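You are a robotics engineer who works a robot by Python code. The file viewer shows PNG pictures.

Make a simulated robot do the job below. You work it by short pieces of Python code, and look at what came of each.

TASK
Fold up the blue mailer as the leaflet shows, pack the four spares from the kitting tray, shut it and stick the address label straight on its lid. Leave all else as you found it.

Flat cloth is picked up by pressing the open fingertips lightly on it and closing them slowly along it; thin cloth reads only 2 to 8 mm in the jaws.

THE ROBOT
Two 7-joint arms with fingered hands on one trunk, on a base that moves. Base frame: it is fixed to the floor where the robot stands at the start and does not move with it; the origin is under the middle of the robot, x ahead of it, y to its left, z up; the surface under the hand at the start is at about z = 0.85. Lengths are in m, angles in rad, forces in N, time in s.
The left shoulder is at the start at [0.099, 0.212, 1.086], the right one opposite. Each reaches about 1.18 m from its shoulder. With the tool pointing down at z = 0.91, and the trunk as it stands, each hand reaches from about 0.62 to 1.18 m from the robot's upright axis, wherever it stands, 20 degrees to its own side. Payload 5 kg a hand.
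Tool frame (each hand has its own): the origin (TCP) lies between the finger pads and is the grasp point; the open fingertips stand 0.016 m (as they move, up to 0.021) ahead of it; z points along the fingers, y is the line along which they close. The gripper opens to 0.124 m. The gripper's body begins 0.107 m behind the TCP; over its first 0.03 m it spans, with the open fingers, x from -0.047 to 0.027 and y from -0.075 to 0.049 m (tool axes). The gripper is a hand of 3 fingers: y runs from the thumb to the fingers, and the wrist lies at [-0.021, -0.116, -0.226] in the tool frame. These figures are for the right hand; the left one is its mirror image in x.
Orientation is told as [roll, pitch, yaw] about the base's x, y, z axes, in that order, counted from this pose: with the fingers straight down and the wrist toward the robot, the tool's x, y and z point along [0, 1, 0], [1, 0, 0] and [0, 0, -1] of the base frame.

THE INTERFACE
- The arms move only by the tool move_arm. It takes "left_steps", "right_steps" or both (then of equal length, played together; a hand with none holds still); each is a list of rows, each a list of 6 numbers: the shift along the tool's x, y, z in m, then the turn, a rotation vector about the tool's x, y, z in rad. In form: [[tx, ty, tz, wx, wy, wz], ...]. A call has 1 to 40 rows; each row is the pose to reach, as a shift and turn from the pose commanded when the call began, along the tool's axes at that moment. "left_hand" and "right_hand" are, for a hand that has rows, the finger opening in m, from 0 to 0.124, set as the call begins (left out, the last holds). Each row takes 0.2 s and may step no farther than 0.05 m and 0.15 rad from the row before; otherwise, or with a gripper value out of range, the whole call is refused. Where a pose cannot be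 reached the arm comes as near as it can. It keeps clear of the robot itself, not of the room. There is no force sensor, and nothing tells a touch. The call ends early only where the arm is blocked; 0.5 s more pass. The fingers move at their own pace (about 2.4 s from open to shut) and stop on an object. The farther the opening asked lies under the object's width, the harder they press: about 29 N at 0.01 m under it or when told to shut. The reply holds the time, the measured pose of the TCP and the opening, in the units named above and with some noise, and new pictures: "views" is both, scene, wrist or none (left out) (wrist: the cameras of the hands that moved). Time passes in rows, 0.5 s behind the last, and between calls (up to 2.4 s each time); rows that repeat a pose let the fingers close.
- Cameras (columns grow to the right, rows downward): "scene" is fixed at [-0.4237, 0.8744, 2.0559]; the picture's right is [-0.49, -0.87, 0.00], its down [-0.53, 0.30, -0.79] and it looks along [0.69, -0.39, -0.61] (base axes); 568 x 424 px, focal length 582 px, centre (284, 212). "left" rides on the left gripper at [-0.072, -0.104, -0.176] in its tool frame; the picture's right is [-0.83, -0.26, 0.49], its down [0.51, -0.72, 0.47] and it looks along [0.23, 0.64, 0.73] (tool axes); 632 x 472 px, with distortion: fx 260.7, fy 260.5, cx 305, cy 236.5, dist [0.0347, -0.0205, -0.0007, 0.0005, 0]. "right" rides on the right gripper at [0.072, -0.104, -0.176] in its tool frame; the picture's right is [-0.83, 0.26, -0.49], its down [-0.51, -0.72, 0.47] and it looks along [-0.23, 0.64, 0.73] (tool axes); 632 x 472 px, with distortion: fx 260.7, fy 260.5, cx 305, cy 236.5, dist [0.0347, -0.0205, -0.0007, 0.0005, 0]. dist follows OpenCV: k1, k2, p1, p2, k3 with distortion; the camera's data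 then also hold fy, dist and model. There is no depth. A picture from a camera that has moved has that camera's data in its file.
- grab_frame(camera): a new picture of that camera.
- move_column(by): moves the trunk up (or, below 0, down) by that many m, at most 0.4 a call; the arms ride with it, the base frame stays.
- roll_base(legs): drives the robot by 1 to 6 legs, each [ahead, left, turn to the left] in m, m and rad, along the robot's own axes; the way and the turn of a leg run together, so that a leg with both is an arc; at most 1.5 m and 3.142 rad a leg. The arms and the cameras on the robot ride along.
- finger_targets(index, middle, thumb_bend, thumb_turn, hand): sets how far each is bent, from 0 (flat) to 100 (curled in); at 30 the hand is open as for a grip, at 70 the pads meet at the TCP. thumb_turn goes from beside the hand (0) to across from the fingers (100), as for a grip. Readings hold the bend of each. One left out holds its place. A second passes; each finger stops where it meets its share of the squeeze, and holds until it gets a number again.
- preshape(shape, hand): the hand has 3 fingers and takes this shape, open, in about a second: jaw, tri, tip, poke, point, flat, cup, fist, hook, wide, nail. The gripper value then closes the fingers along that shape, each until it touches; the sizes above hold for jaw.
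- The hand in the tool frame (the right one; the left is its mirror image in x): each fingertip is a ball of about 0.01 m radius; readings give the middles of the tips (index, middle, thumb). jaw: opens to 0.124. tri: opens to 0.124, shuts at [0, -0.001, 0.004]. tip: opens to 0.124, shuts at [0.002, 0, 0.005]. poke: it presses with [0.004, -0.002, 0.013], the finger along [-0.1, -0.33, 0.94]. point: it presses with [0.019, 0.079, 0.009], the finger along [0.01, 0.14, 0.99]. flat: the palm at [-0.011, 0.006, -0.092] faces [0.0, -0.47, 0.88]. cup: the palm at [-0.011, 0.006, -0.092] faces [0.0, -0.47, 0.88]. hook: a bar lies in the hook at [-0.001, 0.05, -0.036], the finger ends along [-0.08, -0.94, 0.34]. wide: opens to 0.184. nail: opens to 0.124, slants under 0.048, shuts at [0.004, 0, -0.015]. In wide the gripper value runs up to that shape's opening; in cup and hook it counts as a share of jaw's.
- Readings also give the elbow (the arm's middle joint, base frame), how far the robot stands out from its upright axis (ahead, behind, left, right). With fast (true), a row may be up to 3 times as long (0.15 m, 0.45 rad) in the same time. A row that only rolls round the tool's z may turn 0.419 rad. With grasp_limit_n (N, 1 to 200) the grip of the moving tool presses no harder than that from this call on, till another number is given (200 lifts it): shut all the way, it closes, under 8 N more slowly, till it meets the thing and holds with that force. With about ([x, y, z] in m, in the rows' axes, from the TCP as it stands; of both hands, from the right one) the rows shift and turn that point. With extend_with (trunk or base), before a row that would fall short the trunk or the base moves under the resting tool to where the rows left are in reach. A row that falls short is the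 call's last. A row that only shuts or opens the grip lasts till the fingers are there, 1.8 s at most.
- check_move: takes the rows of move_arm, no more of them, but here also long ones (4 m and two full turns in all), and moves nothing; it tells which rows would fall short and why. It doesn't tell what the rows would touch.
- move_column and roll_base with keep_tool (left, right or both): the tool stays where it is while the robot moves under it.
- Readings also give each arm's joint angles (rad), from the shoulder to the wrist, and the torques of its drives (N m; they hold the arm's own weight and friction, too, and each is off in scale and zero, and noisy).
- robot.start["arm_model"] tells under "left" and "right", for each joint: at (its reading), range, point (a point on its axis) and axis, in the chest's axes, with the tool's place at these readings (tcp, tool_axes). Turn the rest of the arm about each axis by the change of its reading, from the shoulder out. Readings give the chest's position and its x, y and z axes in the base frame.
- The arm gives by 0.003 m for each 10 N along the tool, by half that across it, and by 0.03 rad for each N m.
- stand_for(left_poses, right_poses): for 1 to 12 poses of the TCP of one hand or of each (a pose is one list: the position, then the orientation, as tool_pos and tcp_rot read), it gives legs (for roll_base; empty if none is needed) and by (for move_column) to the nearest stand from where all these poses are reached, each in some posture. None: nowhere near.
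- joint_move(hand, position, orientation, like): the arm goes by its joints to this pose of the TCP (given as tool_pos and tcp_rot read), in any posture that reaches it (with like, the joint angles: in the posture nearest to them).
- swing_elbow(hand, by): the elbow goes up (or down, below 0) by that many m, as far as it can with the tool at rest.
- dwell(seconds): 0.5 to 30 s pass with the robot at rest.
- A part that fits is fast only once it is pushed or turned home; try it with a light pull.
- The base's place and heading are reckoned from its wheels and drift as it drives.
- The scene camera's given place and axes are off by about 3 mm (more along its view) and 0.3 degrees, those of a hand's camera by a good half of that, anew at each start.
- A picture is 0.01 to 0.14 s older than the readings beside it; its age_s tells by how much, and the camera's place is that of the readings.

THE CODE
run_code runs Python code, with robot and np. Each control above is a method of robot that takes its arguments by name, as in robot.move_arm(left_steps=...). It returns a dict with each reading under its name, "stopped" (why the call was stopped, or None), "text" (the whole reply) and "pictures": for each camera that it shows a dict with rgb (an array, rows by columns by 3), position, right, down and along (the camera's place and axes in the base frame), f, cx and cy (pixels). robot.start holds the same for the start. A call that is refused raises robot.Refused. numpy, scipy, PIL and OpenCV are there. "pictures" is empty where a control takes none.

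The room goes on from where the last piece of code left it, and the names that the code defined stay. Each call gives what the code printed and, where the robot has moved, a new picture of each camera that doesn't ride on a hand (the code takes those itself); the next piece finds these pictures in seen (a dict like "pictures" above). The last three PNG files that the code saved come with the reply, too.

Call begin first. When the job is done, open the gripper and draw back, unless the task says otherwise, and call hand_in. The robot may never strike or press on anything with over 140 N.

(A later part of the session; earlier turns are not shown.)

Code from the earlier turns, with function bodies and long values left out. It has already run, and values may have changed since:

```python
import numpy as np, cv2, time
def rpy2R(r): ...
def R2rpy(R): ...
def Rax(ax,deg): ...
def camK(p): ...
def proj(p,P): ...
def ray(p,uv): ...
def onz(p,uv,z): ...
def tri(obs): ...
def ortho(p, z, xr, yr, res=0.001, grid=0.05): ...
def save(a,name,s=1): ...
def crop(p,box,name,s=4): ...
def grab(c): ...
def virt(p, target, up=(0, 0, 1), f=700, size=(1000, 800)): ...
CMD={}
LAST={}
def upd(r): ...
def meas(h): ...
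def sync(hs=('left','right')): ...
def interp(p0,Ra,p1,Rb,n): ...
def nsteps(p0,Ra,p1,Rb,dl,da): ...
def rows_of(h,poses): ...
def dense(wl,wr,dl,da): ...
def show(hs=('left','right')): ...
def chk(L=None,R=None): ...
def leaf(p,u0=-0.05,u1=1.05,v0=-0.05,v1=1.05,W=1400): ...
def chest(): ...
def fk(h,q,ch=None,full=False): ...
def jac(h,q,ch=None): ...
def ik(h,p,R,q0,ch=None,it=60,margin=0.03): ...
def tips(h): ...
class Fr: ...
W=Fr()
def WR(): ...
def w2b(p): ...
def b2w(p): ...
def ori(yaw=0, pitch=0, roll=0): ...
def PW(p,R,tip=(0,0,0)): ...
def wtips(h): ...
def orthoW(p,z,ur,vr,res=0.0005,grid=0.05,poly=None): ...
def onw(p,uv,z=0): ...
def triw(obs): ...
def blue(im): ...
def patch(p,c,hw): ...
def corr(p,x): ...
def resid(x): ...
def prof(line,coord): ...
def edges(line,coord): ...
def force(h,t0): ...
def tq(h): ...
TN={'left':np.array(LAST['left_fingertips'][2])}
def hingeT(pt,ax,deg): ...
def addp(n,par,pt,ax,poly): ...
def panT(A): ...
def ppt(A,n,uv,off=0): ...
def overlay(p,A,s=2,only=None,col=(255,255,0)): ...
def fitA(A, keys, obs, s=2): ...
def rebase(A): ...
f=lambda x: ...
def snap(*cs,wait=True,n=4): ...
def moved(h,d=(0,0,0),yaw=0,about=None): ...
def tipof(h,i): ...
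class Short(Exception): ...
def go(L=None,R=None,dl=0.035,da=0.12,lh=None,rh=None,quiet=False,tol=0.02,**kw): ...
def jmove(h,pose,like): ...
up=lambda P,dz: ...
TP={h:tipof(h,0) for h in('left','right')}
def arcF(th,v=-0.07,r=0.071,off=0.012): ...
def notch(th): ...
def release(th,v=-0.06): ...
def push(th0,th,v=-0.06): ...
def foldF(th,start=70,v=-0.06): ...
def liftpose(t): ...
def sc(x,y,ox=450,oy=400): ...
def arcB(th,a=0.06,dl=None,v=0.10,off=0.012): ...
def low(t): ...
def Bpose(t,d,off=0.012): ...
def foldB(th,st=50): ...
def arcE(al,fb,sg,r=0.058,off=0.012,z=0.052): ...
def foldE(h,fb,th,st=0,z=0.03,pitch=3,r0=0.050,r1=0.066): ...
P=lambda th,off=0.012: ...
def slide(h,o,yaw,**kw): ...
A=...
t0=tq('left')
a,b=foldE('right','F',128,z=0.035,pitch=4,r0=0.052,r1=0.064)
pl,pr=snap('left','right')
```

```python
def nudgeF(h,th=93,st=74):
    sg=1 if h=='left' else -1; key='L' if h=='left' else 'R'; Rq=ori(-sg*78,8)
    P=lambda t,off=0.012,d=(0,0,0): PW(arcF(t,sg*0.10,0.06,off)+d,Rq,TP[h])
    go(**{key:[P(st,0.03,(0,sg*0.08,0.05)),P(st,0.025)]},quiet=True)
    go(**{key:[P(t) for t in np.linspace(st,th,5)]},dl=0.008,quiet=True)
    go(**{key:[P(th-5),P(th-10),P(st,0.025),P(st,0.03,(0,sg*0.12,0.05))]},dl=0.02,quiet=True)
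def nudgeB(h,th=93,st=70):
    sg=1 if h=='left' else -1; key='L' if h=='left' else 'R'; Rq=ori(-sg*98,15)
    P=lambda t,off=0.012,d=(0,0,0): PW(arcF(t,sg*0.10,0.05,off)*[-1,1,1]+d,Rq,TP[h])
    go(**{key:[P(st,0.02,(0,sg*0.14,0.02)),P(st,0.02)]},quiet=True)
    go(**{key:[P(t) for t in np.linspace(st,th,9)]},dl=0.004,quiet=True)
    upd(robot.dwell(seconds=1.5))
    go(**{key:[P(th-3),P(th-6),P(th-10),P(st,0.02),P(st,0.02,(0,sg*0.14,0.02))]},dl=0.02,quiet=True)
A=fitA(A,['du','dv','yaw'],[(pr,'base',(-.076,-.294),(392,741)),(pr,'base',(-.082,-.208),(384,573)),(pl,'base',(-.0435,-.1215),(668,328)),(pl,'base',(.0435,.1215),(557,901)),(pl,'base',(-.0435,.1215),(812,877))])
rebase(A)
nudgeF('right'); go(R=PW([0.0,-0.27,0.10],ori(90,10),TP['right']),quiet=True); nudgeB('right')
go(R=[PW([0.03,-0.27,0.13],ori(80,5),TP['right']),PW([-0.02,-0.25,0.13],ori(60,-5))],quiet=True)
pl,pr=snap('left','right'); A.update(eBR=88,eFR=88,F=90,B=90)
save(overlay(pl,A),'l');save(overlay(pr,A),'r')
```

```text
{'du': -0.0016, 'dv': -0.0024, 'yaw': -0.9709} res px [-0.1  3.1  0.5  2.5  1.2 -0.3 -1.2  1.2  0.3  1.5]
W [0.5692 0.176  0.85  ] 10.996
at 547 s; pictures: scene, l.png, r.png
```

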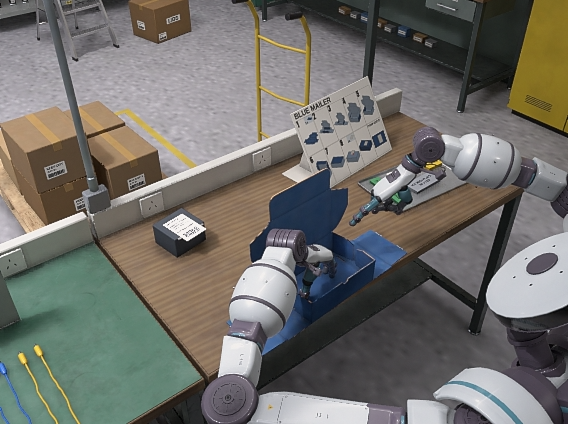

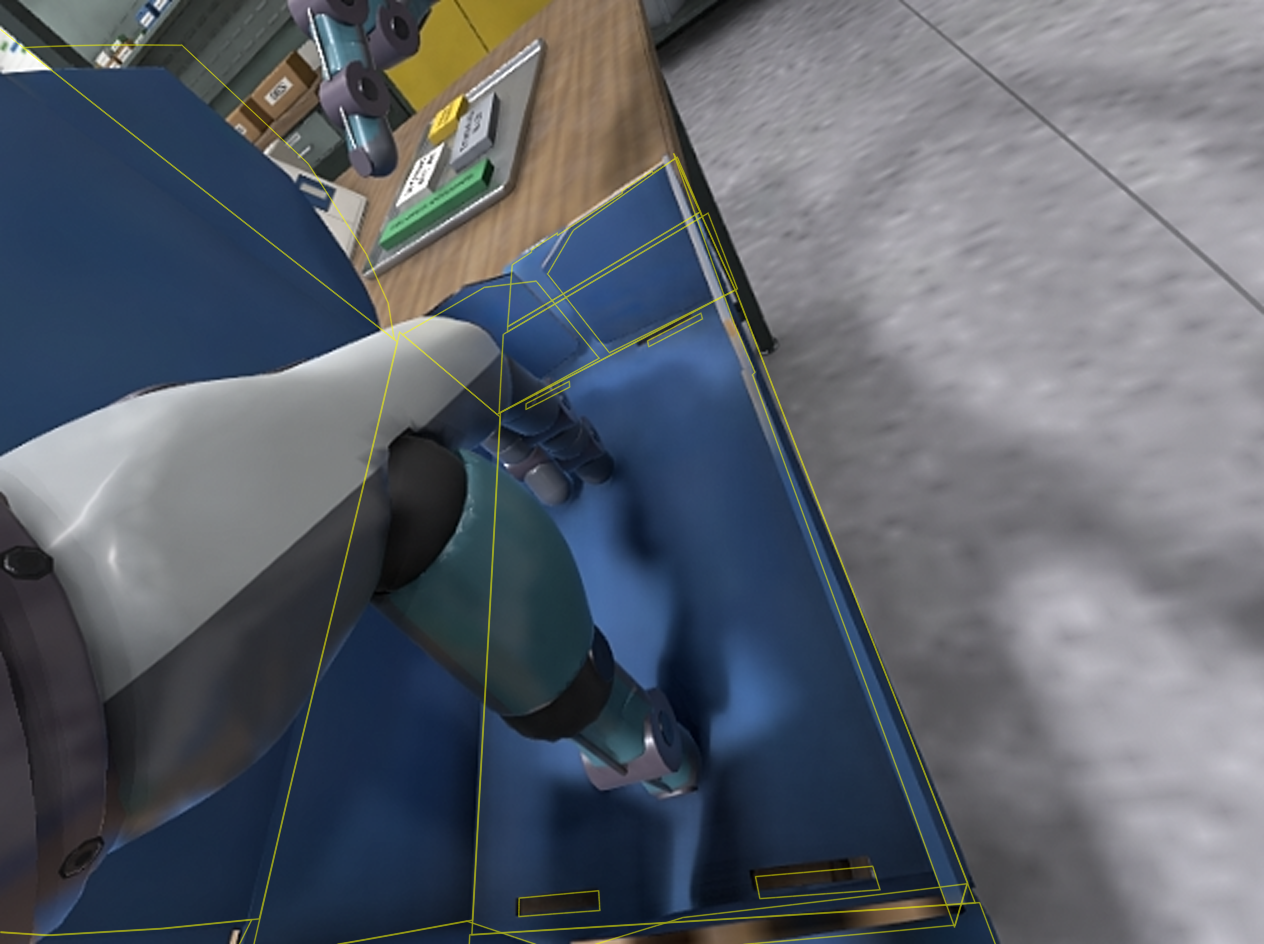

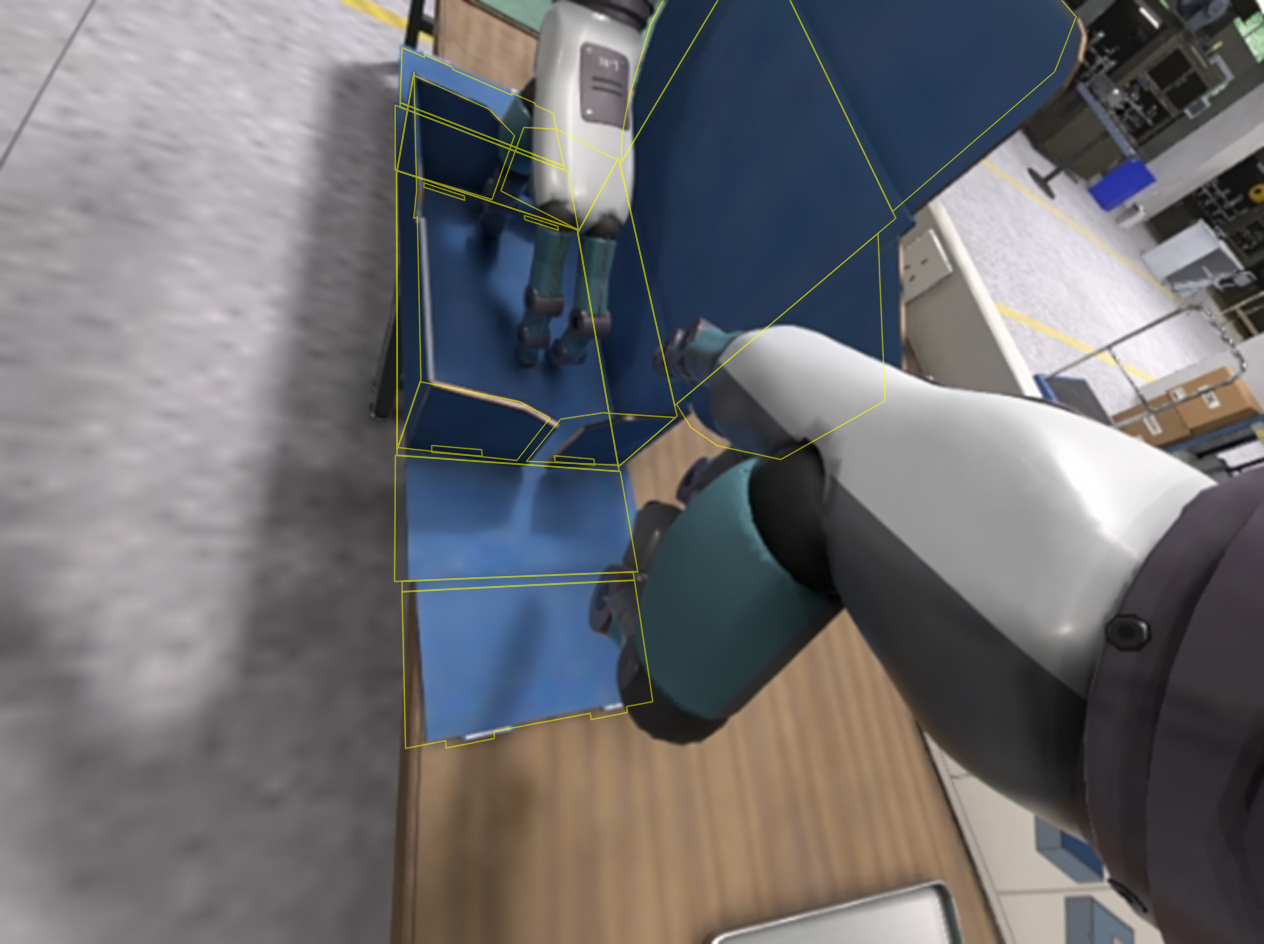

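```python
go(L=[moved('left',(0,0,0.03)),PW([-0.01,0.04,0.14],ori(-80,0)),PW([-0.02,0.30,0.14],ori(-70,0))],quiet=True)
upd(robot.preshape(shape='poke',hand='left')); upd(robot.preshape(shape='jaw',hand='right'))
go(L=PW([-0.02,0.25,0.13],ori(-60,-5)),R=PW([-0.04,-0.22,0.14],ori(30,0)),rh=0.055,quiet=True)
upd(robot.finger_targets(index=3,hand='left'))
go(L=[CMD['left']]*8,quiet=True)
pl,pr=snap('left','right'); A.update(B=86)
save(overlay(pl,A),'l');save(overlay(pr,A),'r')
```

```text
at 558 s; pictures: scene, l.png, r.png
```

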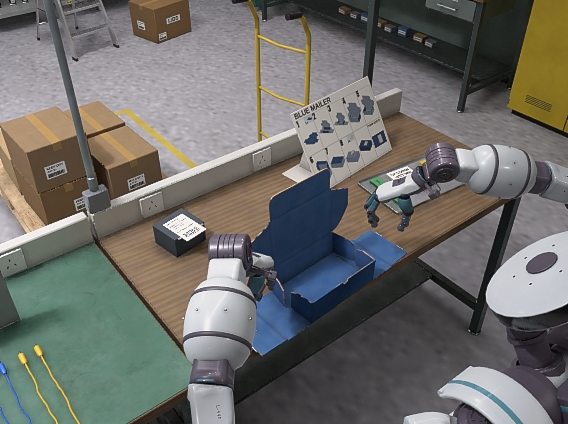

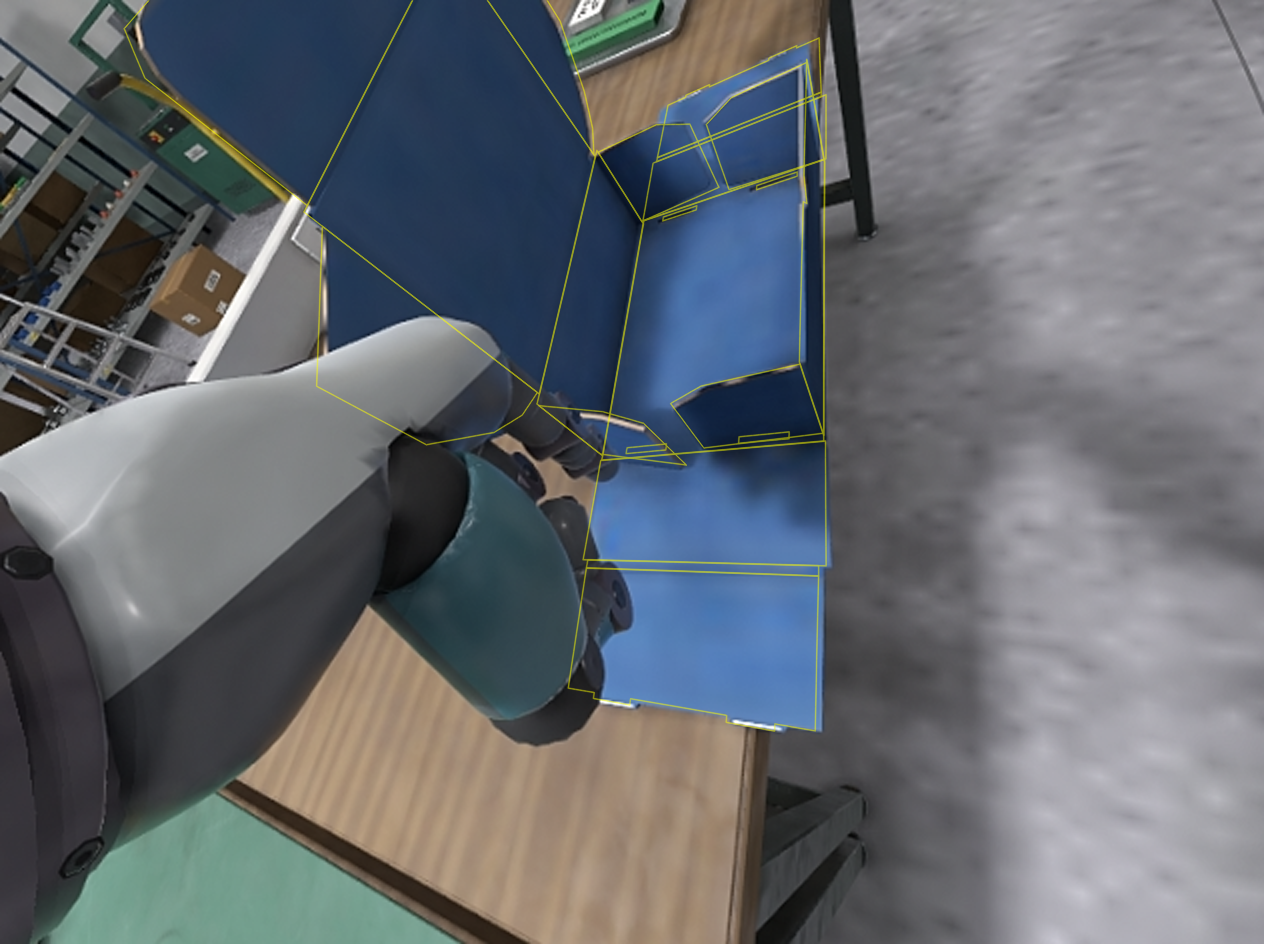

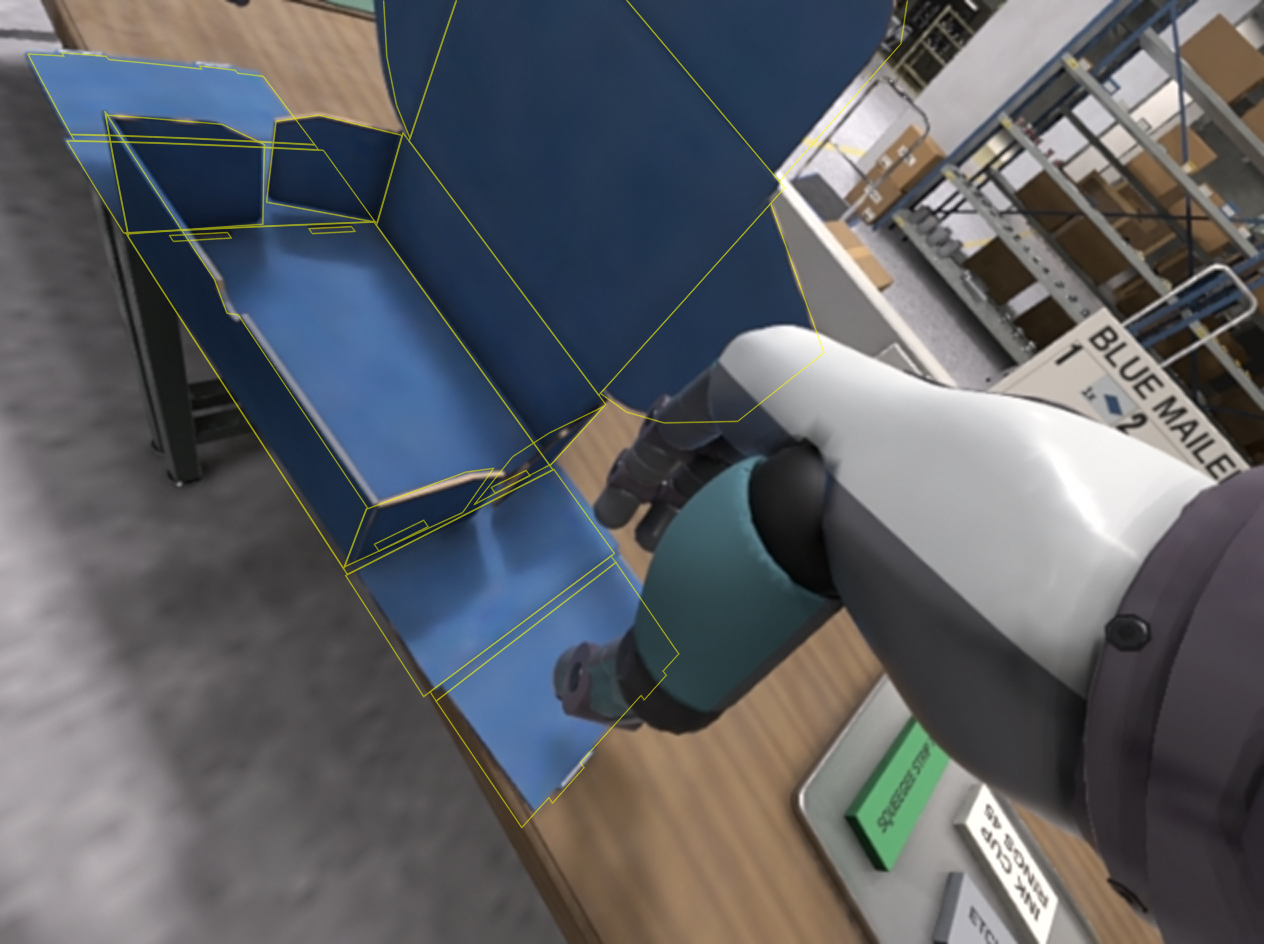

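```python
A=fitA(A,['du','dv','yaw'],[(pl,'base',(-.076,.294),(823,730)),(pl,'base',(-.082,.208),(831,566)),(pl,'F',(-.162,.124),(804,364)),(pl,'B',(.162,-.124),(596,152)),(pr,'base',(-.076,-.294),(536,810)),(pr,'F',(-.162,-.124),(376,503)),(pr,'F',(-.162,.124),(107,113)),(pr,'base',(-.076,.294),(24,51))])
rebase(A)
def setfing(h,**kw):
    prev=None
    for i in range(4):
        upd(robot.finger_targets(hand=h,**kw)); t=np.array(LAST[h+'_fingertips'])
        if prev is not None and np.abs(t-prev).max()<0.003: break
        prev=t
    print(h,LAST[h+'_bend'],LAST[h+'_fingertips'])
print(LAST['left_bend']); setfing('left',index=3); TP['left']=tipof('left',0)
def hold(h,u=0.003,v=0.07,yaw=10,z=0.008):
    sg=1 if h=='left' else -1; key='L' if h=='left' else 'R'; Rh=ori(-sg*yaw,0)
    go(**{key:[PW([u-0.005,sg*v,0.13],Rh)]},quiet=True); go(**{key:[PW([u,sg*v,0.035],Rh)]},dl=0.02,quiet=True); t0=tq(h)
    go(**{key:PW([u,sg*v,z],Rh)},dl=0.008,quiet=True); print('hold',force(h,t0),wtips(h))
hold('right')
go(L=PW([0.04,0.27,0.09],ori(-88,4),TP['left']),quiet=True)
a,b=foldE('left','B',130,st=70,z=0.035,pitch=4,r0=0.054,r1=0.064)
nudgeB('left',94)
go(L=[PW([0.03,0.27,0.13],ori(-80,5),TP['left']),PW([-0.02,0.25,0.13],ori(-60,-5))],quiet=True)
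pl,pr=snap('left','right'); A.update(eBL=88,B=88)
save(overlay(pl,A),'l');save(overlay(pr,A),'r')
```

```text
{'du': 0.0024, 'dv': 0.0015, 'yaw': 1.2251} res px [-0.1  0.8 -0.8 -0.5 -2.4 -1.5 -2.7  1.3 -1.3  1.8  0.7 -0.2 -1.4 -0.9 -1.7  1.2]
W [0.5713 0.178  0.85  ] 12.2211
[33.0, 93.0, 100.0, 100.0]
left [3.0, 93.0, 100.0, 100.0] [[-0.016, 0.1153, -0.0258], [0.0128, -0.0034, -0.0568], [-0.0077, -0.0044, -0.0506]]
hold [ -1.0624  -2.2184 -17.8295] [[ 0.0405 -0.0557  0.013 ]
 [ 0.0442 -0.0779  0.0137]
 [-0.0329 -0.077   0.0148]]
at 590 s; pictures: scene, l.png, r.png
```

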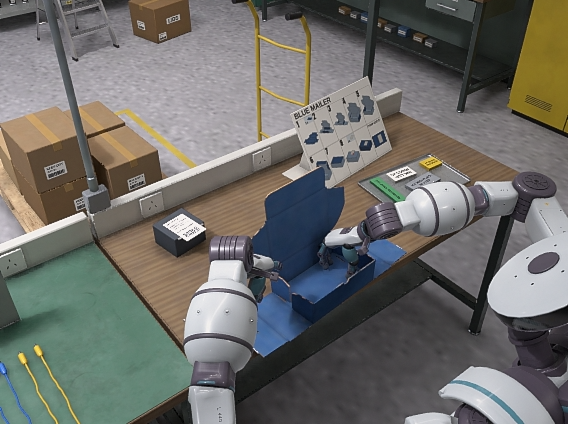

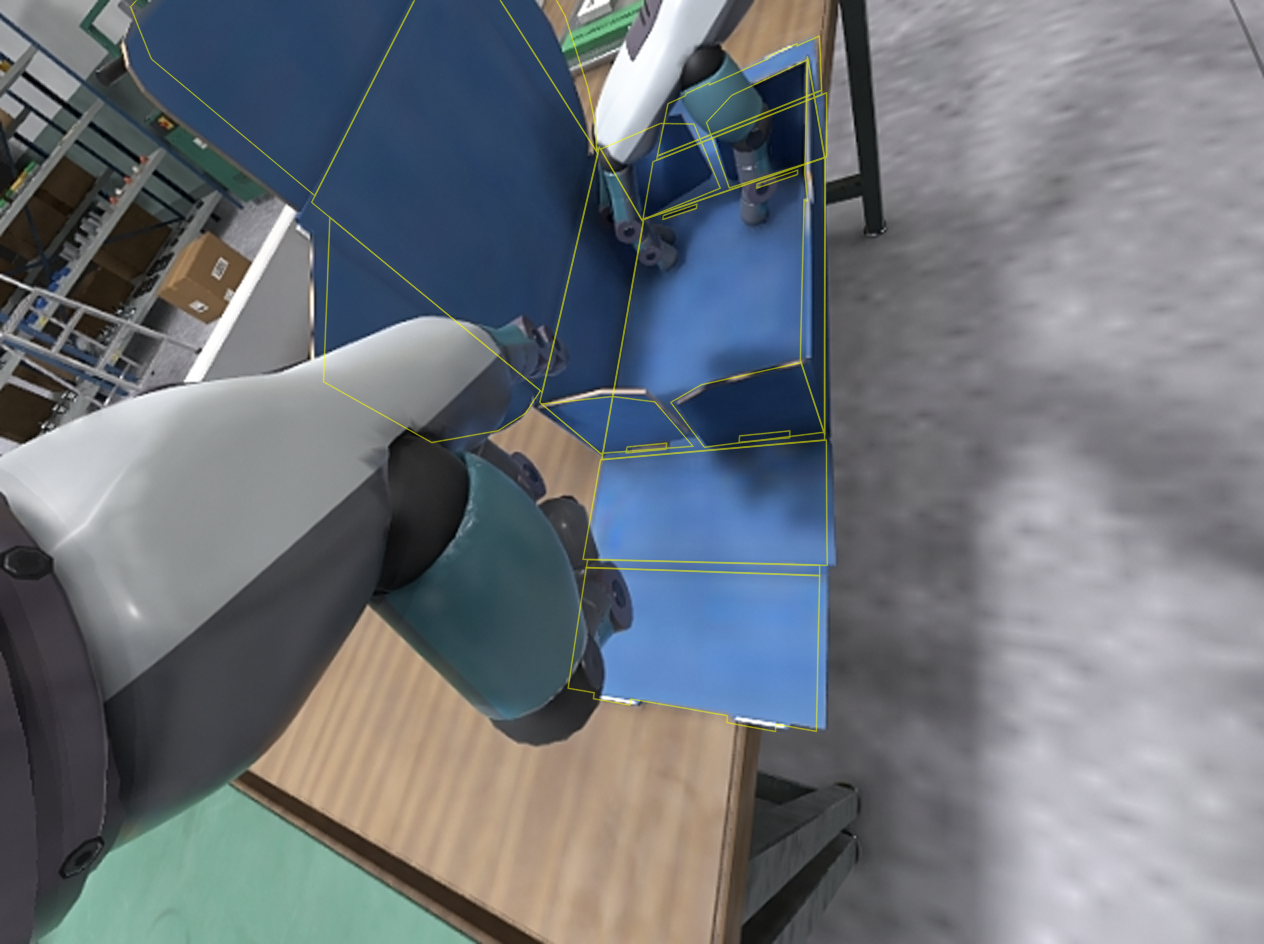

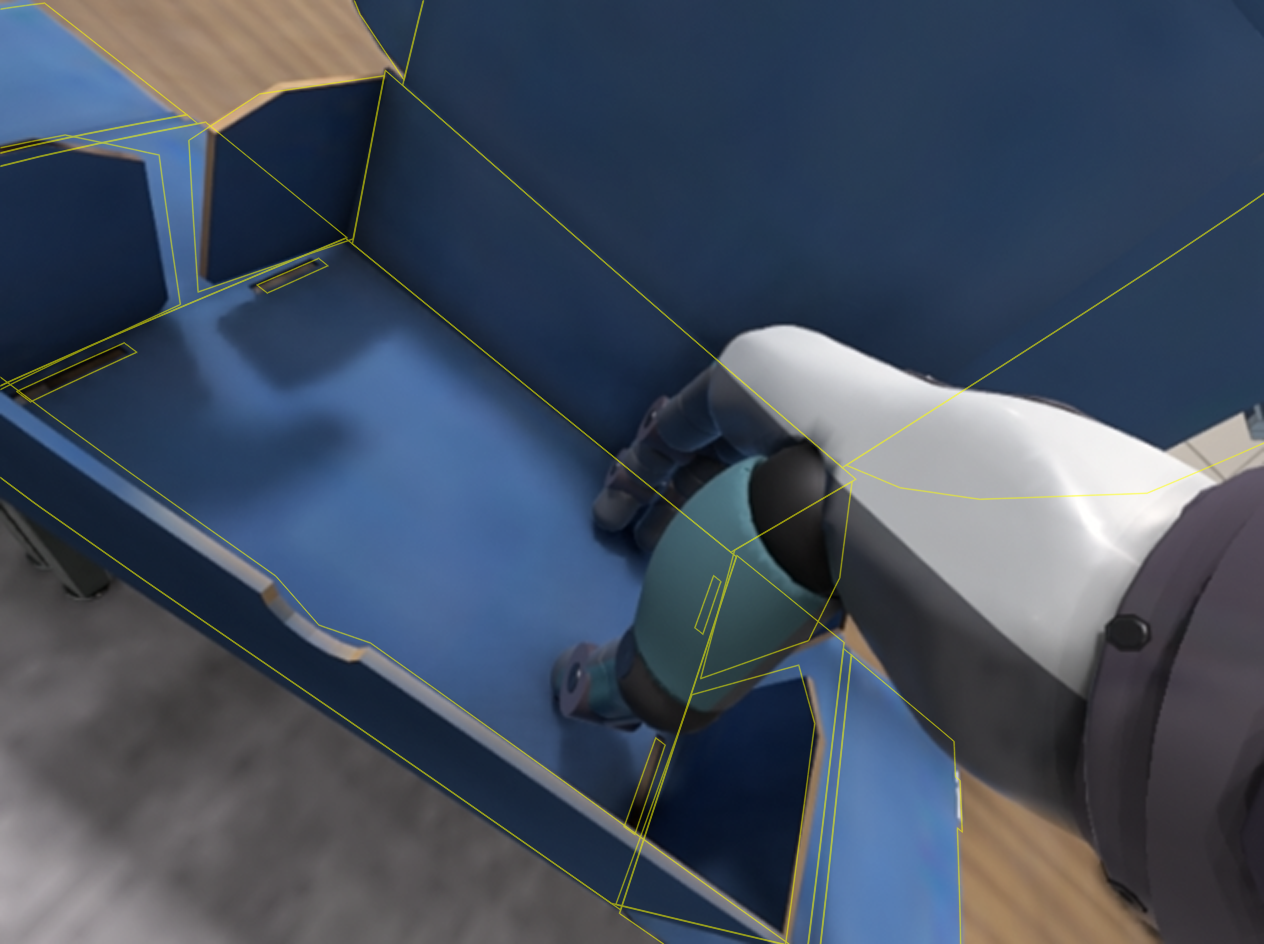

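```python
A.update(B=84,eBL=89,F=88,du=-0.002); rebase(A)
print('edge',onw(pl,(745/2,727/2)),onw(pl,(760/2,730/2)))
go(L=PW([-0.04,0.36,0.12],ori(-80,5)),quiet=True)
upd(robot.preshape(shape='jaw',hand='left')); upd(robot.preshape(shape='nail',hand='left'))
go(L=[CMD['left']]*3,lh=0.04,quiet=True); upd(robot.dwell(seconds=0.5))
setfing('left',index=95,middle=95); TN['left']=tipof('left',2)
def sidept(sg,ts,ph,b=0.066,off=0.012,u=0.0):
    a=np.radians(ts); h_=np.radians(ts+ph/2); c=np.radians(ts+ph)
    v=0.128+0.08*np.cos(a)+0.006*np.cos(h_)+b*np.cos(c)+off*np.sin(c)
    z=0.0015+0.08*np.sin(a)+0.006*np.sin(h_)+b*np.sin(c)-off*np.cos(c)
    return np.array([u,sg*v,z])
Rs=ori(-80,15)
path=[PW([-0.075,0.33,0.06],Rs,TN['left']),PW([-0.068,0.325,-0.017],Rs,TN['left']),PW([-0.062,0.282,-0.017],Rs,TN['left'])]
chk(L=path)
```

```text
W [0.5693 0.1775 0.85  ] 12.2211
edge [-0.0383  0.2984  0.    ] [-0.0462  0.2985  0.    ]
left [95.0, 95.0, 50.0, 100.0] [[-0.0084, -0.0153, -0.0596], [0.0139, -0.0137, -0.0587], [-0.0028, -0.0311, -0.0165]]
every row is in reach
left fingertips at the last pose, as now bent (base frame): [[0.447, 0.437, 0.879], [0.467, 0.444, 0.879], [0.45, 0.442, 0.833]]
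at 600 s; pictures: scene
```

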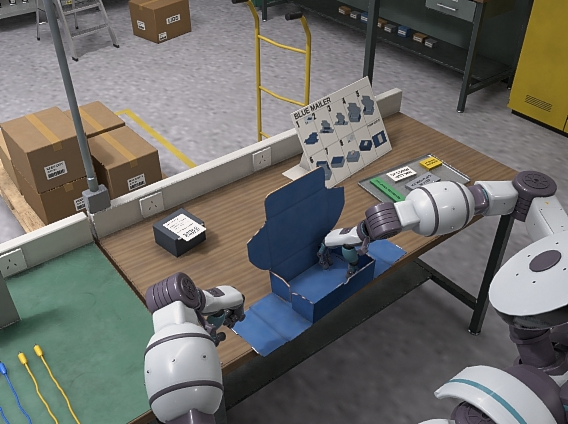

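```python
Rs=ori(-82,20)
go(L=[PW([-0.07,0.33,0.06],Rs,TN['left']),PW([-0.066,0.322,-0.015],Rs,TN['left'])],dl=0.025,quiet=True)
go(L=[PW([-0.062,0.281,-0.015],Rs,TN['left'])],dl=0.012,quiet=True)
S1=[(0,0,-0.062),(8,3,-0.062),(16,7,-0.061),(25,12,-0.058),(35,16,-0.052),(45,19,-0.045),(55,21,-0.04)]
go(L=[PW(sidept(1,t,ph,u=u),Rs,TN['left']) for t,ph,u in S1],dl=0.012)
pl,pr=snap('left','right'); A.update(sL=55,tL=10,iL=10)
save(overlay(pl,A),'l');save(overlay(pr,A),'r')
```

```text
left pos [0.5027 0.34   0.9797] err [1.  3.3 0.9] rot err [-0.1  0.1  0.1] open 0.032 q [1.965, 1.136, -1.096, 1.843, 2.176, -1.058, -0.752]
at 608 s; pictures: scene, l.png, r.png
```

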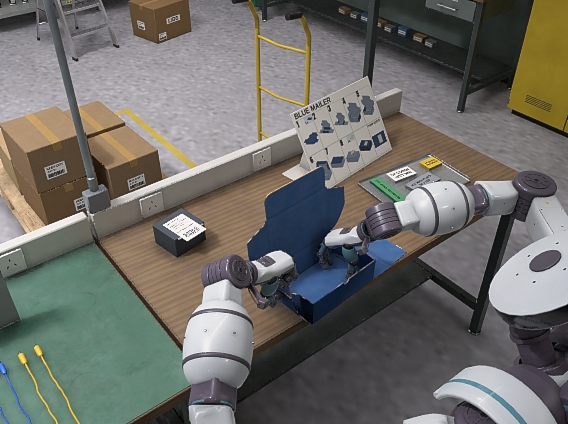

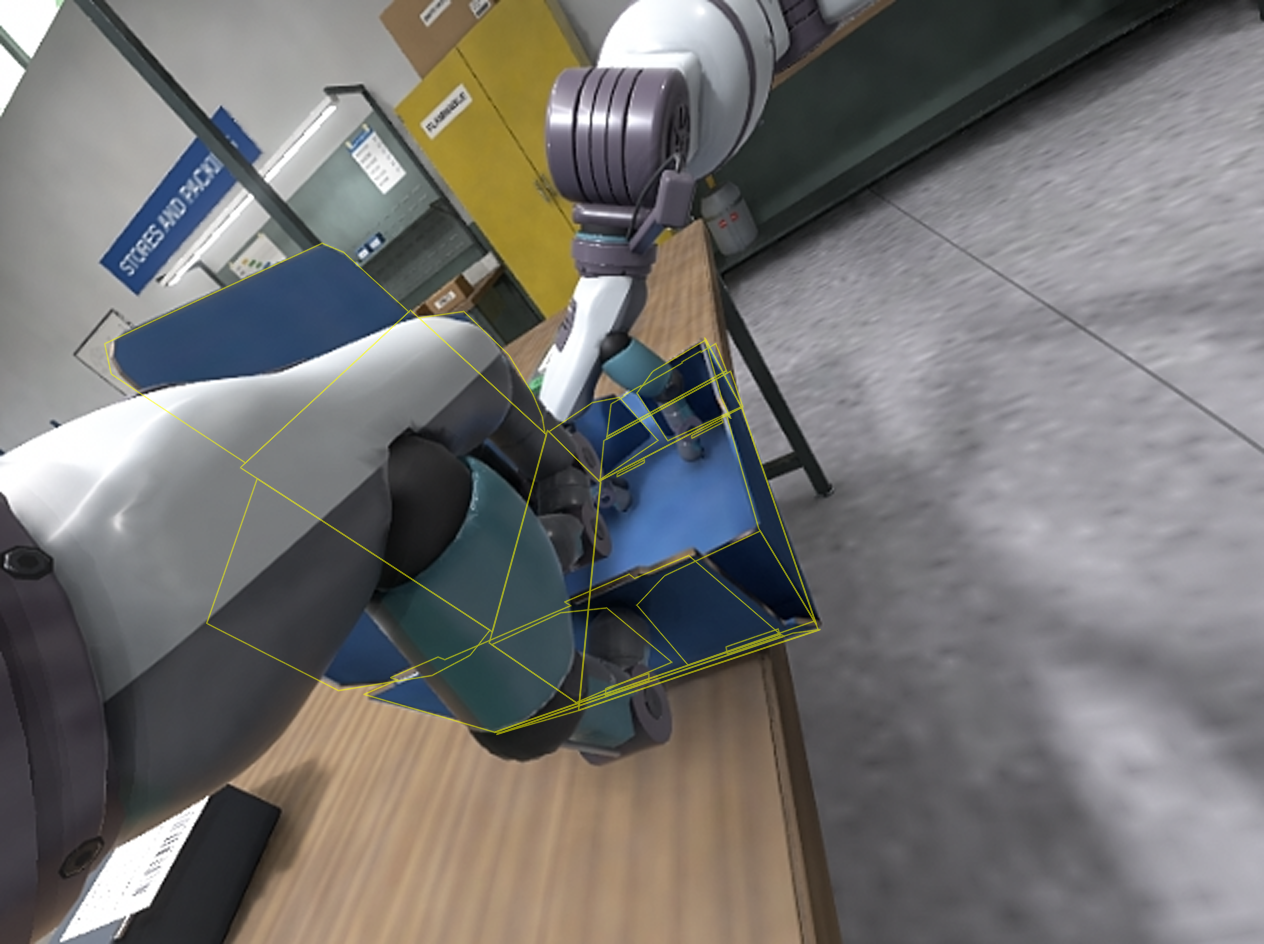

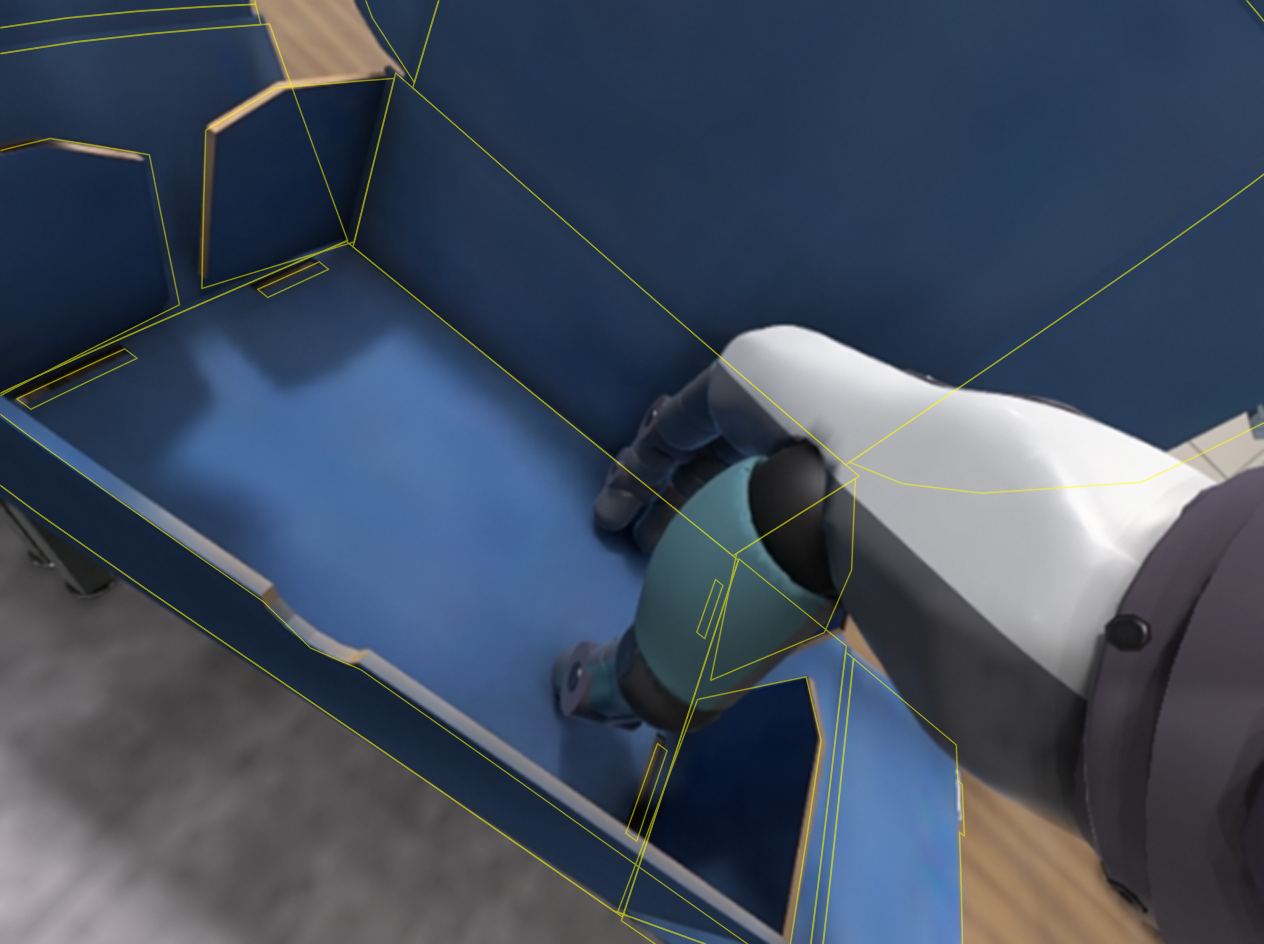

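```python
S1b=[(65,23,-0.035),(75,25,-0.03),(85,26,-0.03),(90,28,-0.03),(90,36,-0.03)]
go(L=[PW(sidept(1,t,ph,u=u),Rs,TN['left']) for t,ph,u in S1b],dl=0.01)
pl,pr=snap('left','right'); A.update(sL=90,tL=18,iL=18)
save(overlay(pr,A),'a')
go(L=[PW(sidept(1,t,ph,u=-0.03,off=0.014),Rs,TN['left']) for t,ph in [(86,28),(78,26),(70,25),(62,25)]]+[PW([-0.03,0.20,0.185],Rs,TN['left']),PW([-0.04,0.32,0.19],Rs,TN['left'])],dl=0.015,quiet=True)
pl,pr=snap('left','right'); A.update(sL=59,tL=12,iL=12)
save(overlay(pl,A),'l');save(overlay(pr,A),'r')
```

```text
left pos [0.5364 0.2376 0.9922] err [ 2.3  3.3 -0.6] rot err [-0.   0.1 -0.1] open 0.032 q [2.066, 0.963, -1.18, 1.843, 2.056, -0.976, -0.569]
at 617 s; pictures: scene, a.png, l.png, r.png
```

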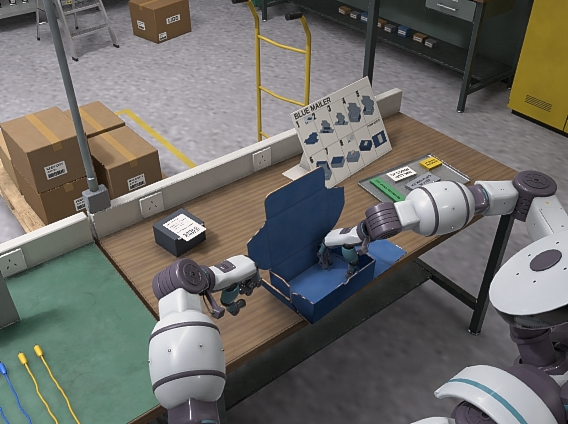

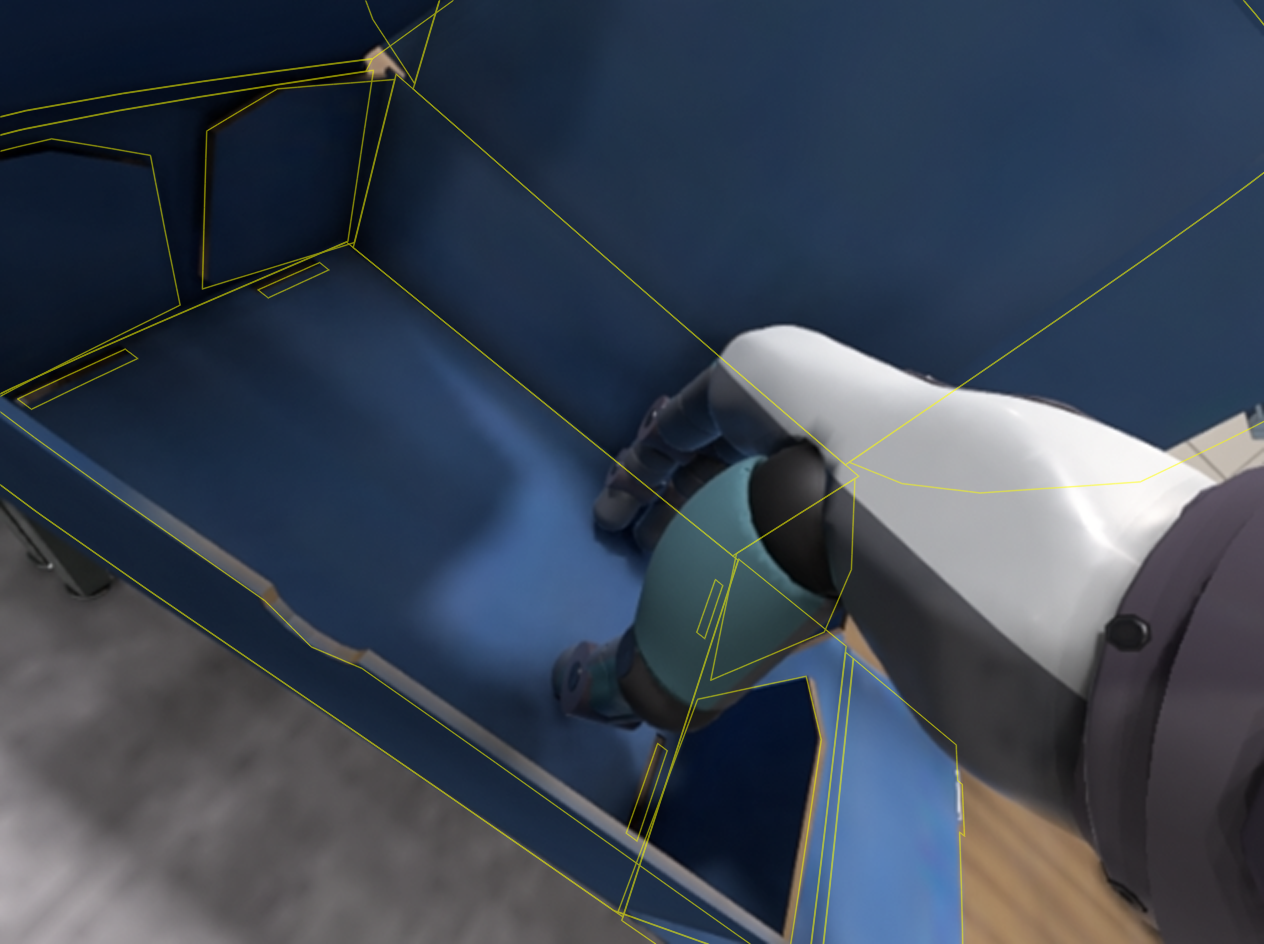

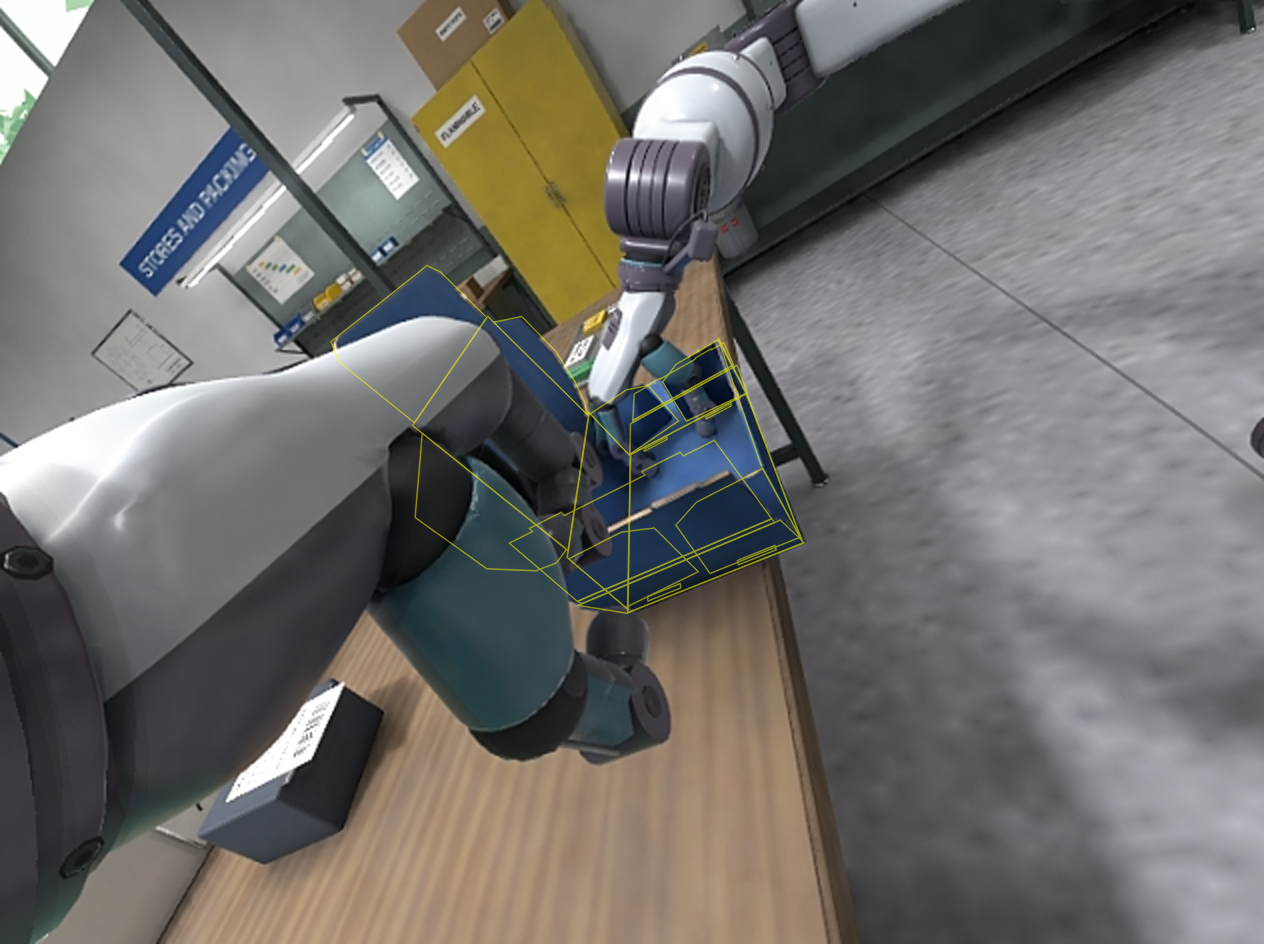

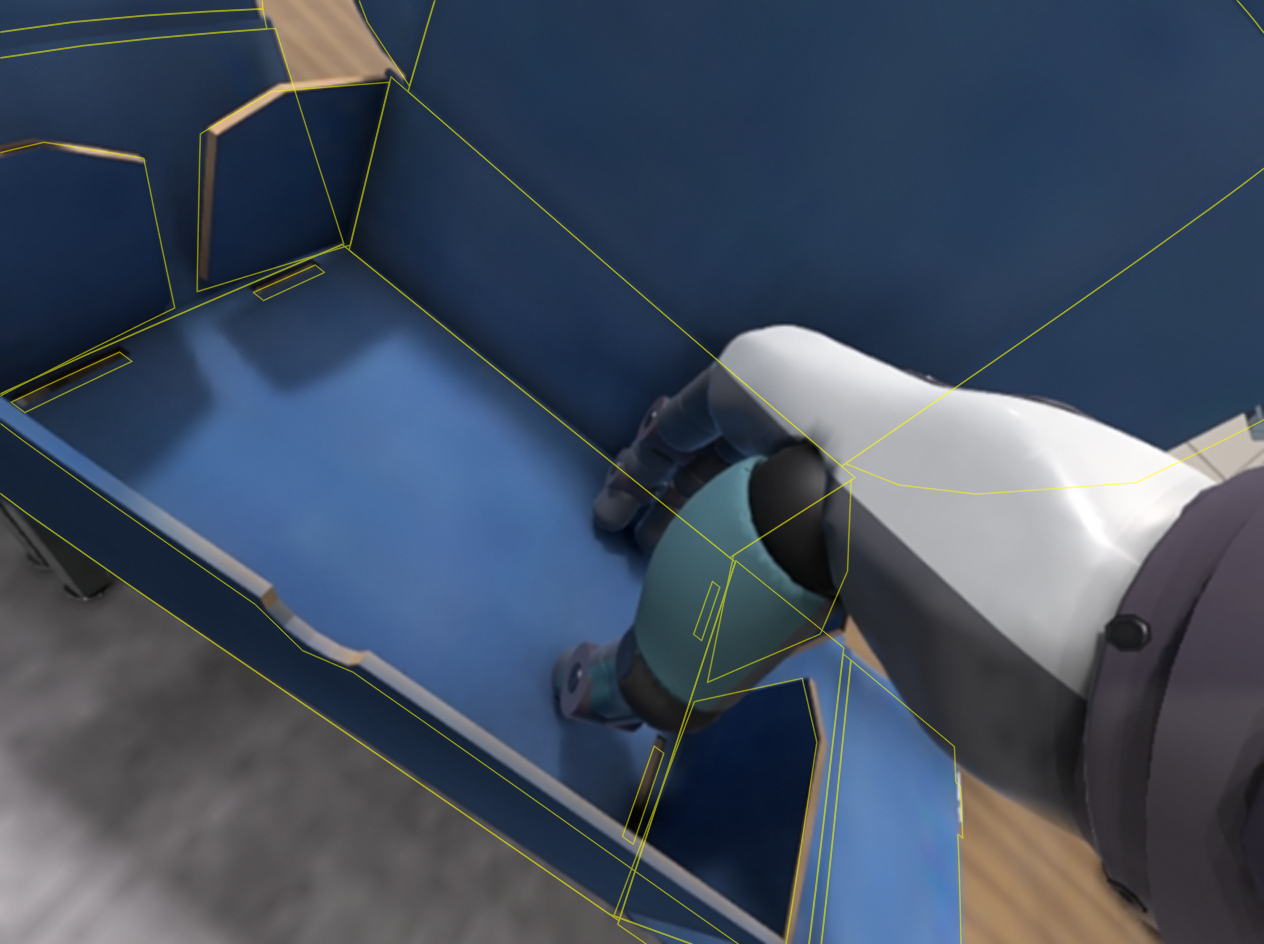

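```python
A.update(sL=57,tL=5,iL=5)
go(R=[moved('right',(0,0,0.03)),PW([-0.005,-0.06,0.125],ori(5,0)),PW([-0.082,0.0,0.125],ori(0,0))],quiet=True)
upd(robot.preshape(shape='jaw',hand='left'))
go(R=PW([-0.084,0.0,0.055],ori(0,0)),dl=0.02)
go(R=CMD['right'],rh=0.0,grasp_limit_n=28,quiet=True)
slide('right',(0.569,0.176),2.0)
go(R=CMD['right'],rh=0.05,quiet=True)
go(R=[moved('right',(0,0,0.09)),PW([-0.02,-0.25,0.13],ori(60,-5))],L=[PW([-0.04,0.32,0.22],ori(-60,0)),PW([-0.06,0.20,0.20],ori(-30,0))],lh=0.055)
pl,pr,ps=snap('left','right','scene')
save(overlay(pl,A),'l');save(overlay(pr,A),'r')
```

```text
right pos [0.4906 0.1605 0.9049] err [ 3.4  0.7 -0.1] rot err [-0.3 -0.1 -0.1] open 0.056 q [2.316, 0.576, -1.566, 2.149, 1.037, -1.529, 1.497]
right pos [0.4879 0.1755 0.9035] err [ 2.8  2.4 -1.5] rot err [-0.1  0.1  0.1] open 0.0001 q [2.313, 0.497, -1.562, 2.115, 1.04, -1.658, 1.679]
left pos [0.5041 0.3758 1.0501] err [2.  2.  0.1] rot err [-0.1  0.  -0.2] open 0.0548 q [2.211, 1.1, -1.159, 1.962, 1.573, -1.332, 0.267]
right pos [ 0.5602 -0.0744  0.98  ] err [2.5 0.1 0. ] rot err [0. 0. 0.] open 0.047 q [2.203, 1.04, -1.293, 1.908, 1.709, -1.278, -0.075]
at 632 s; pictures: scene, l.png, r.png
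```

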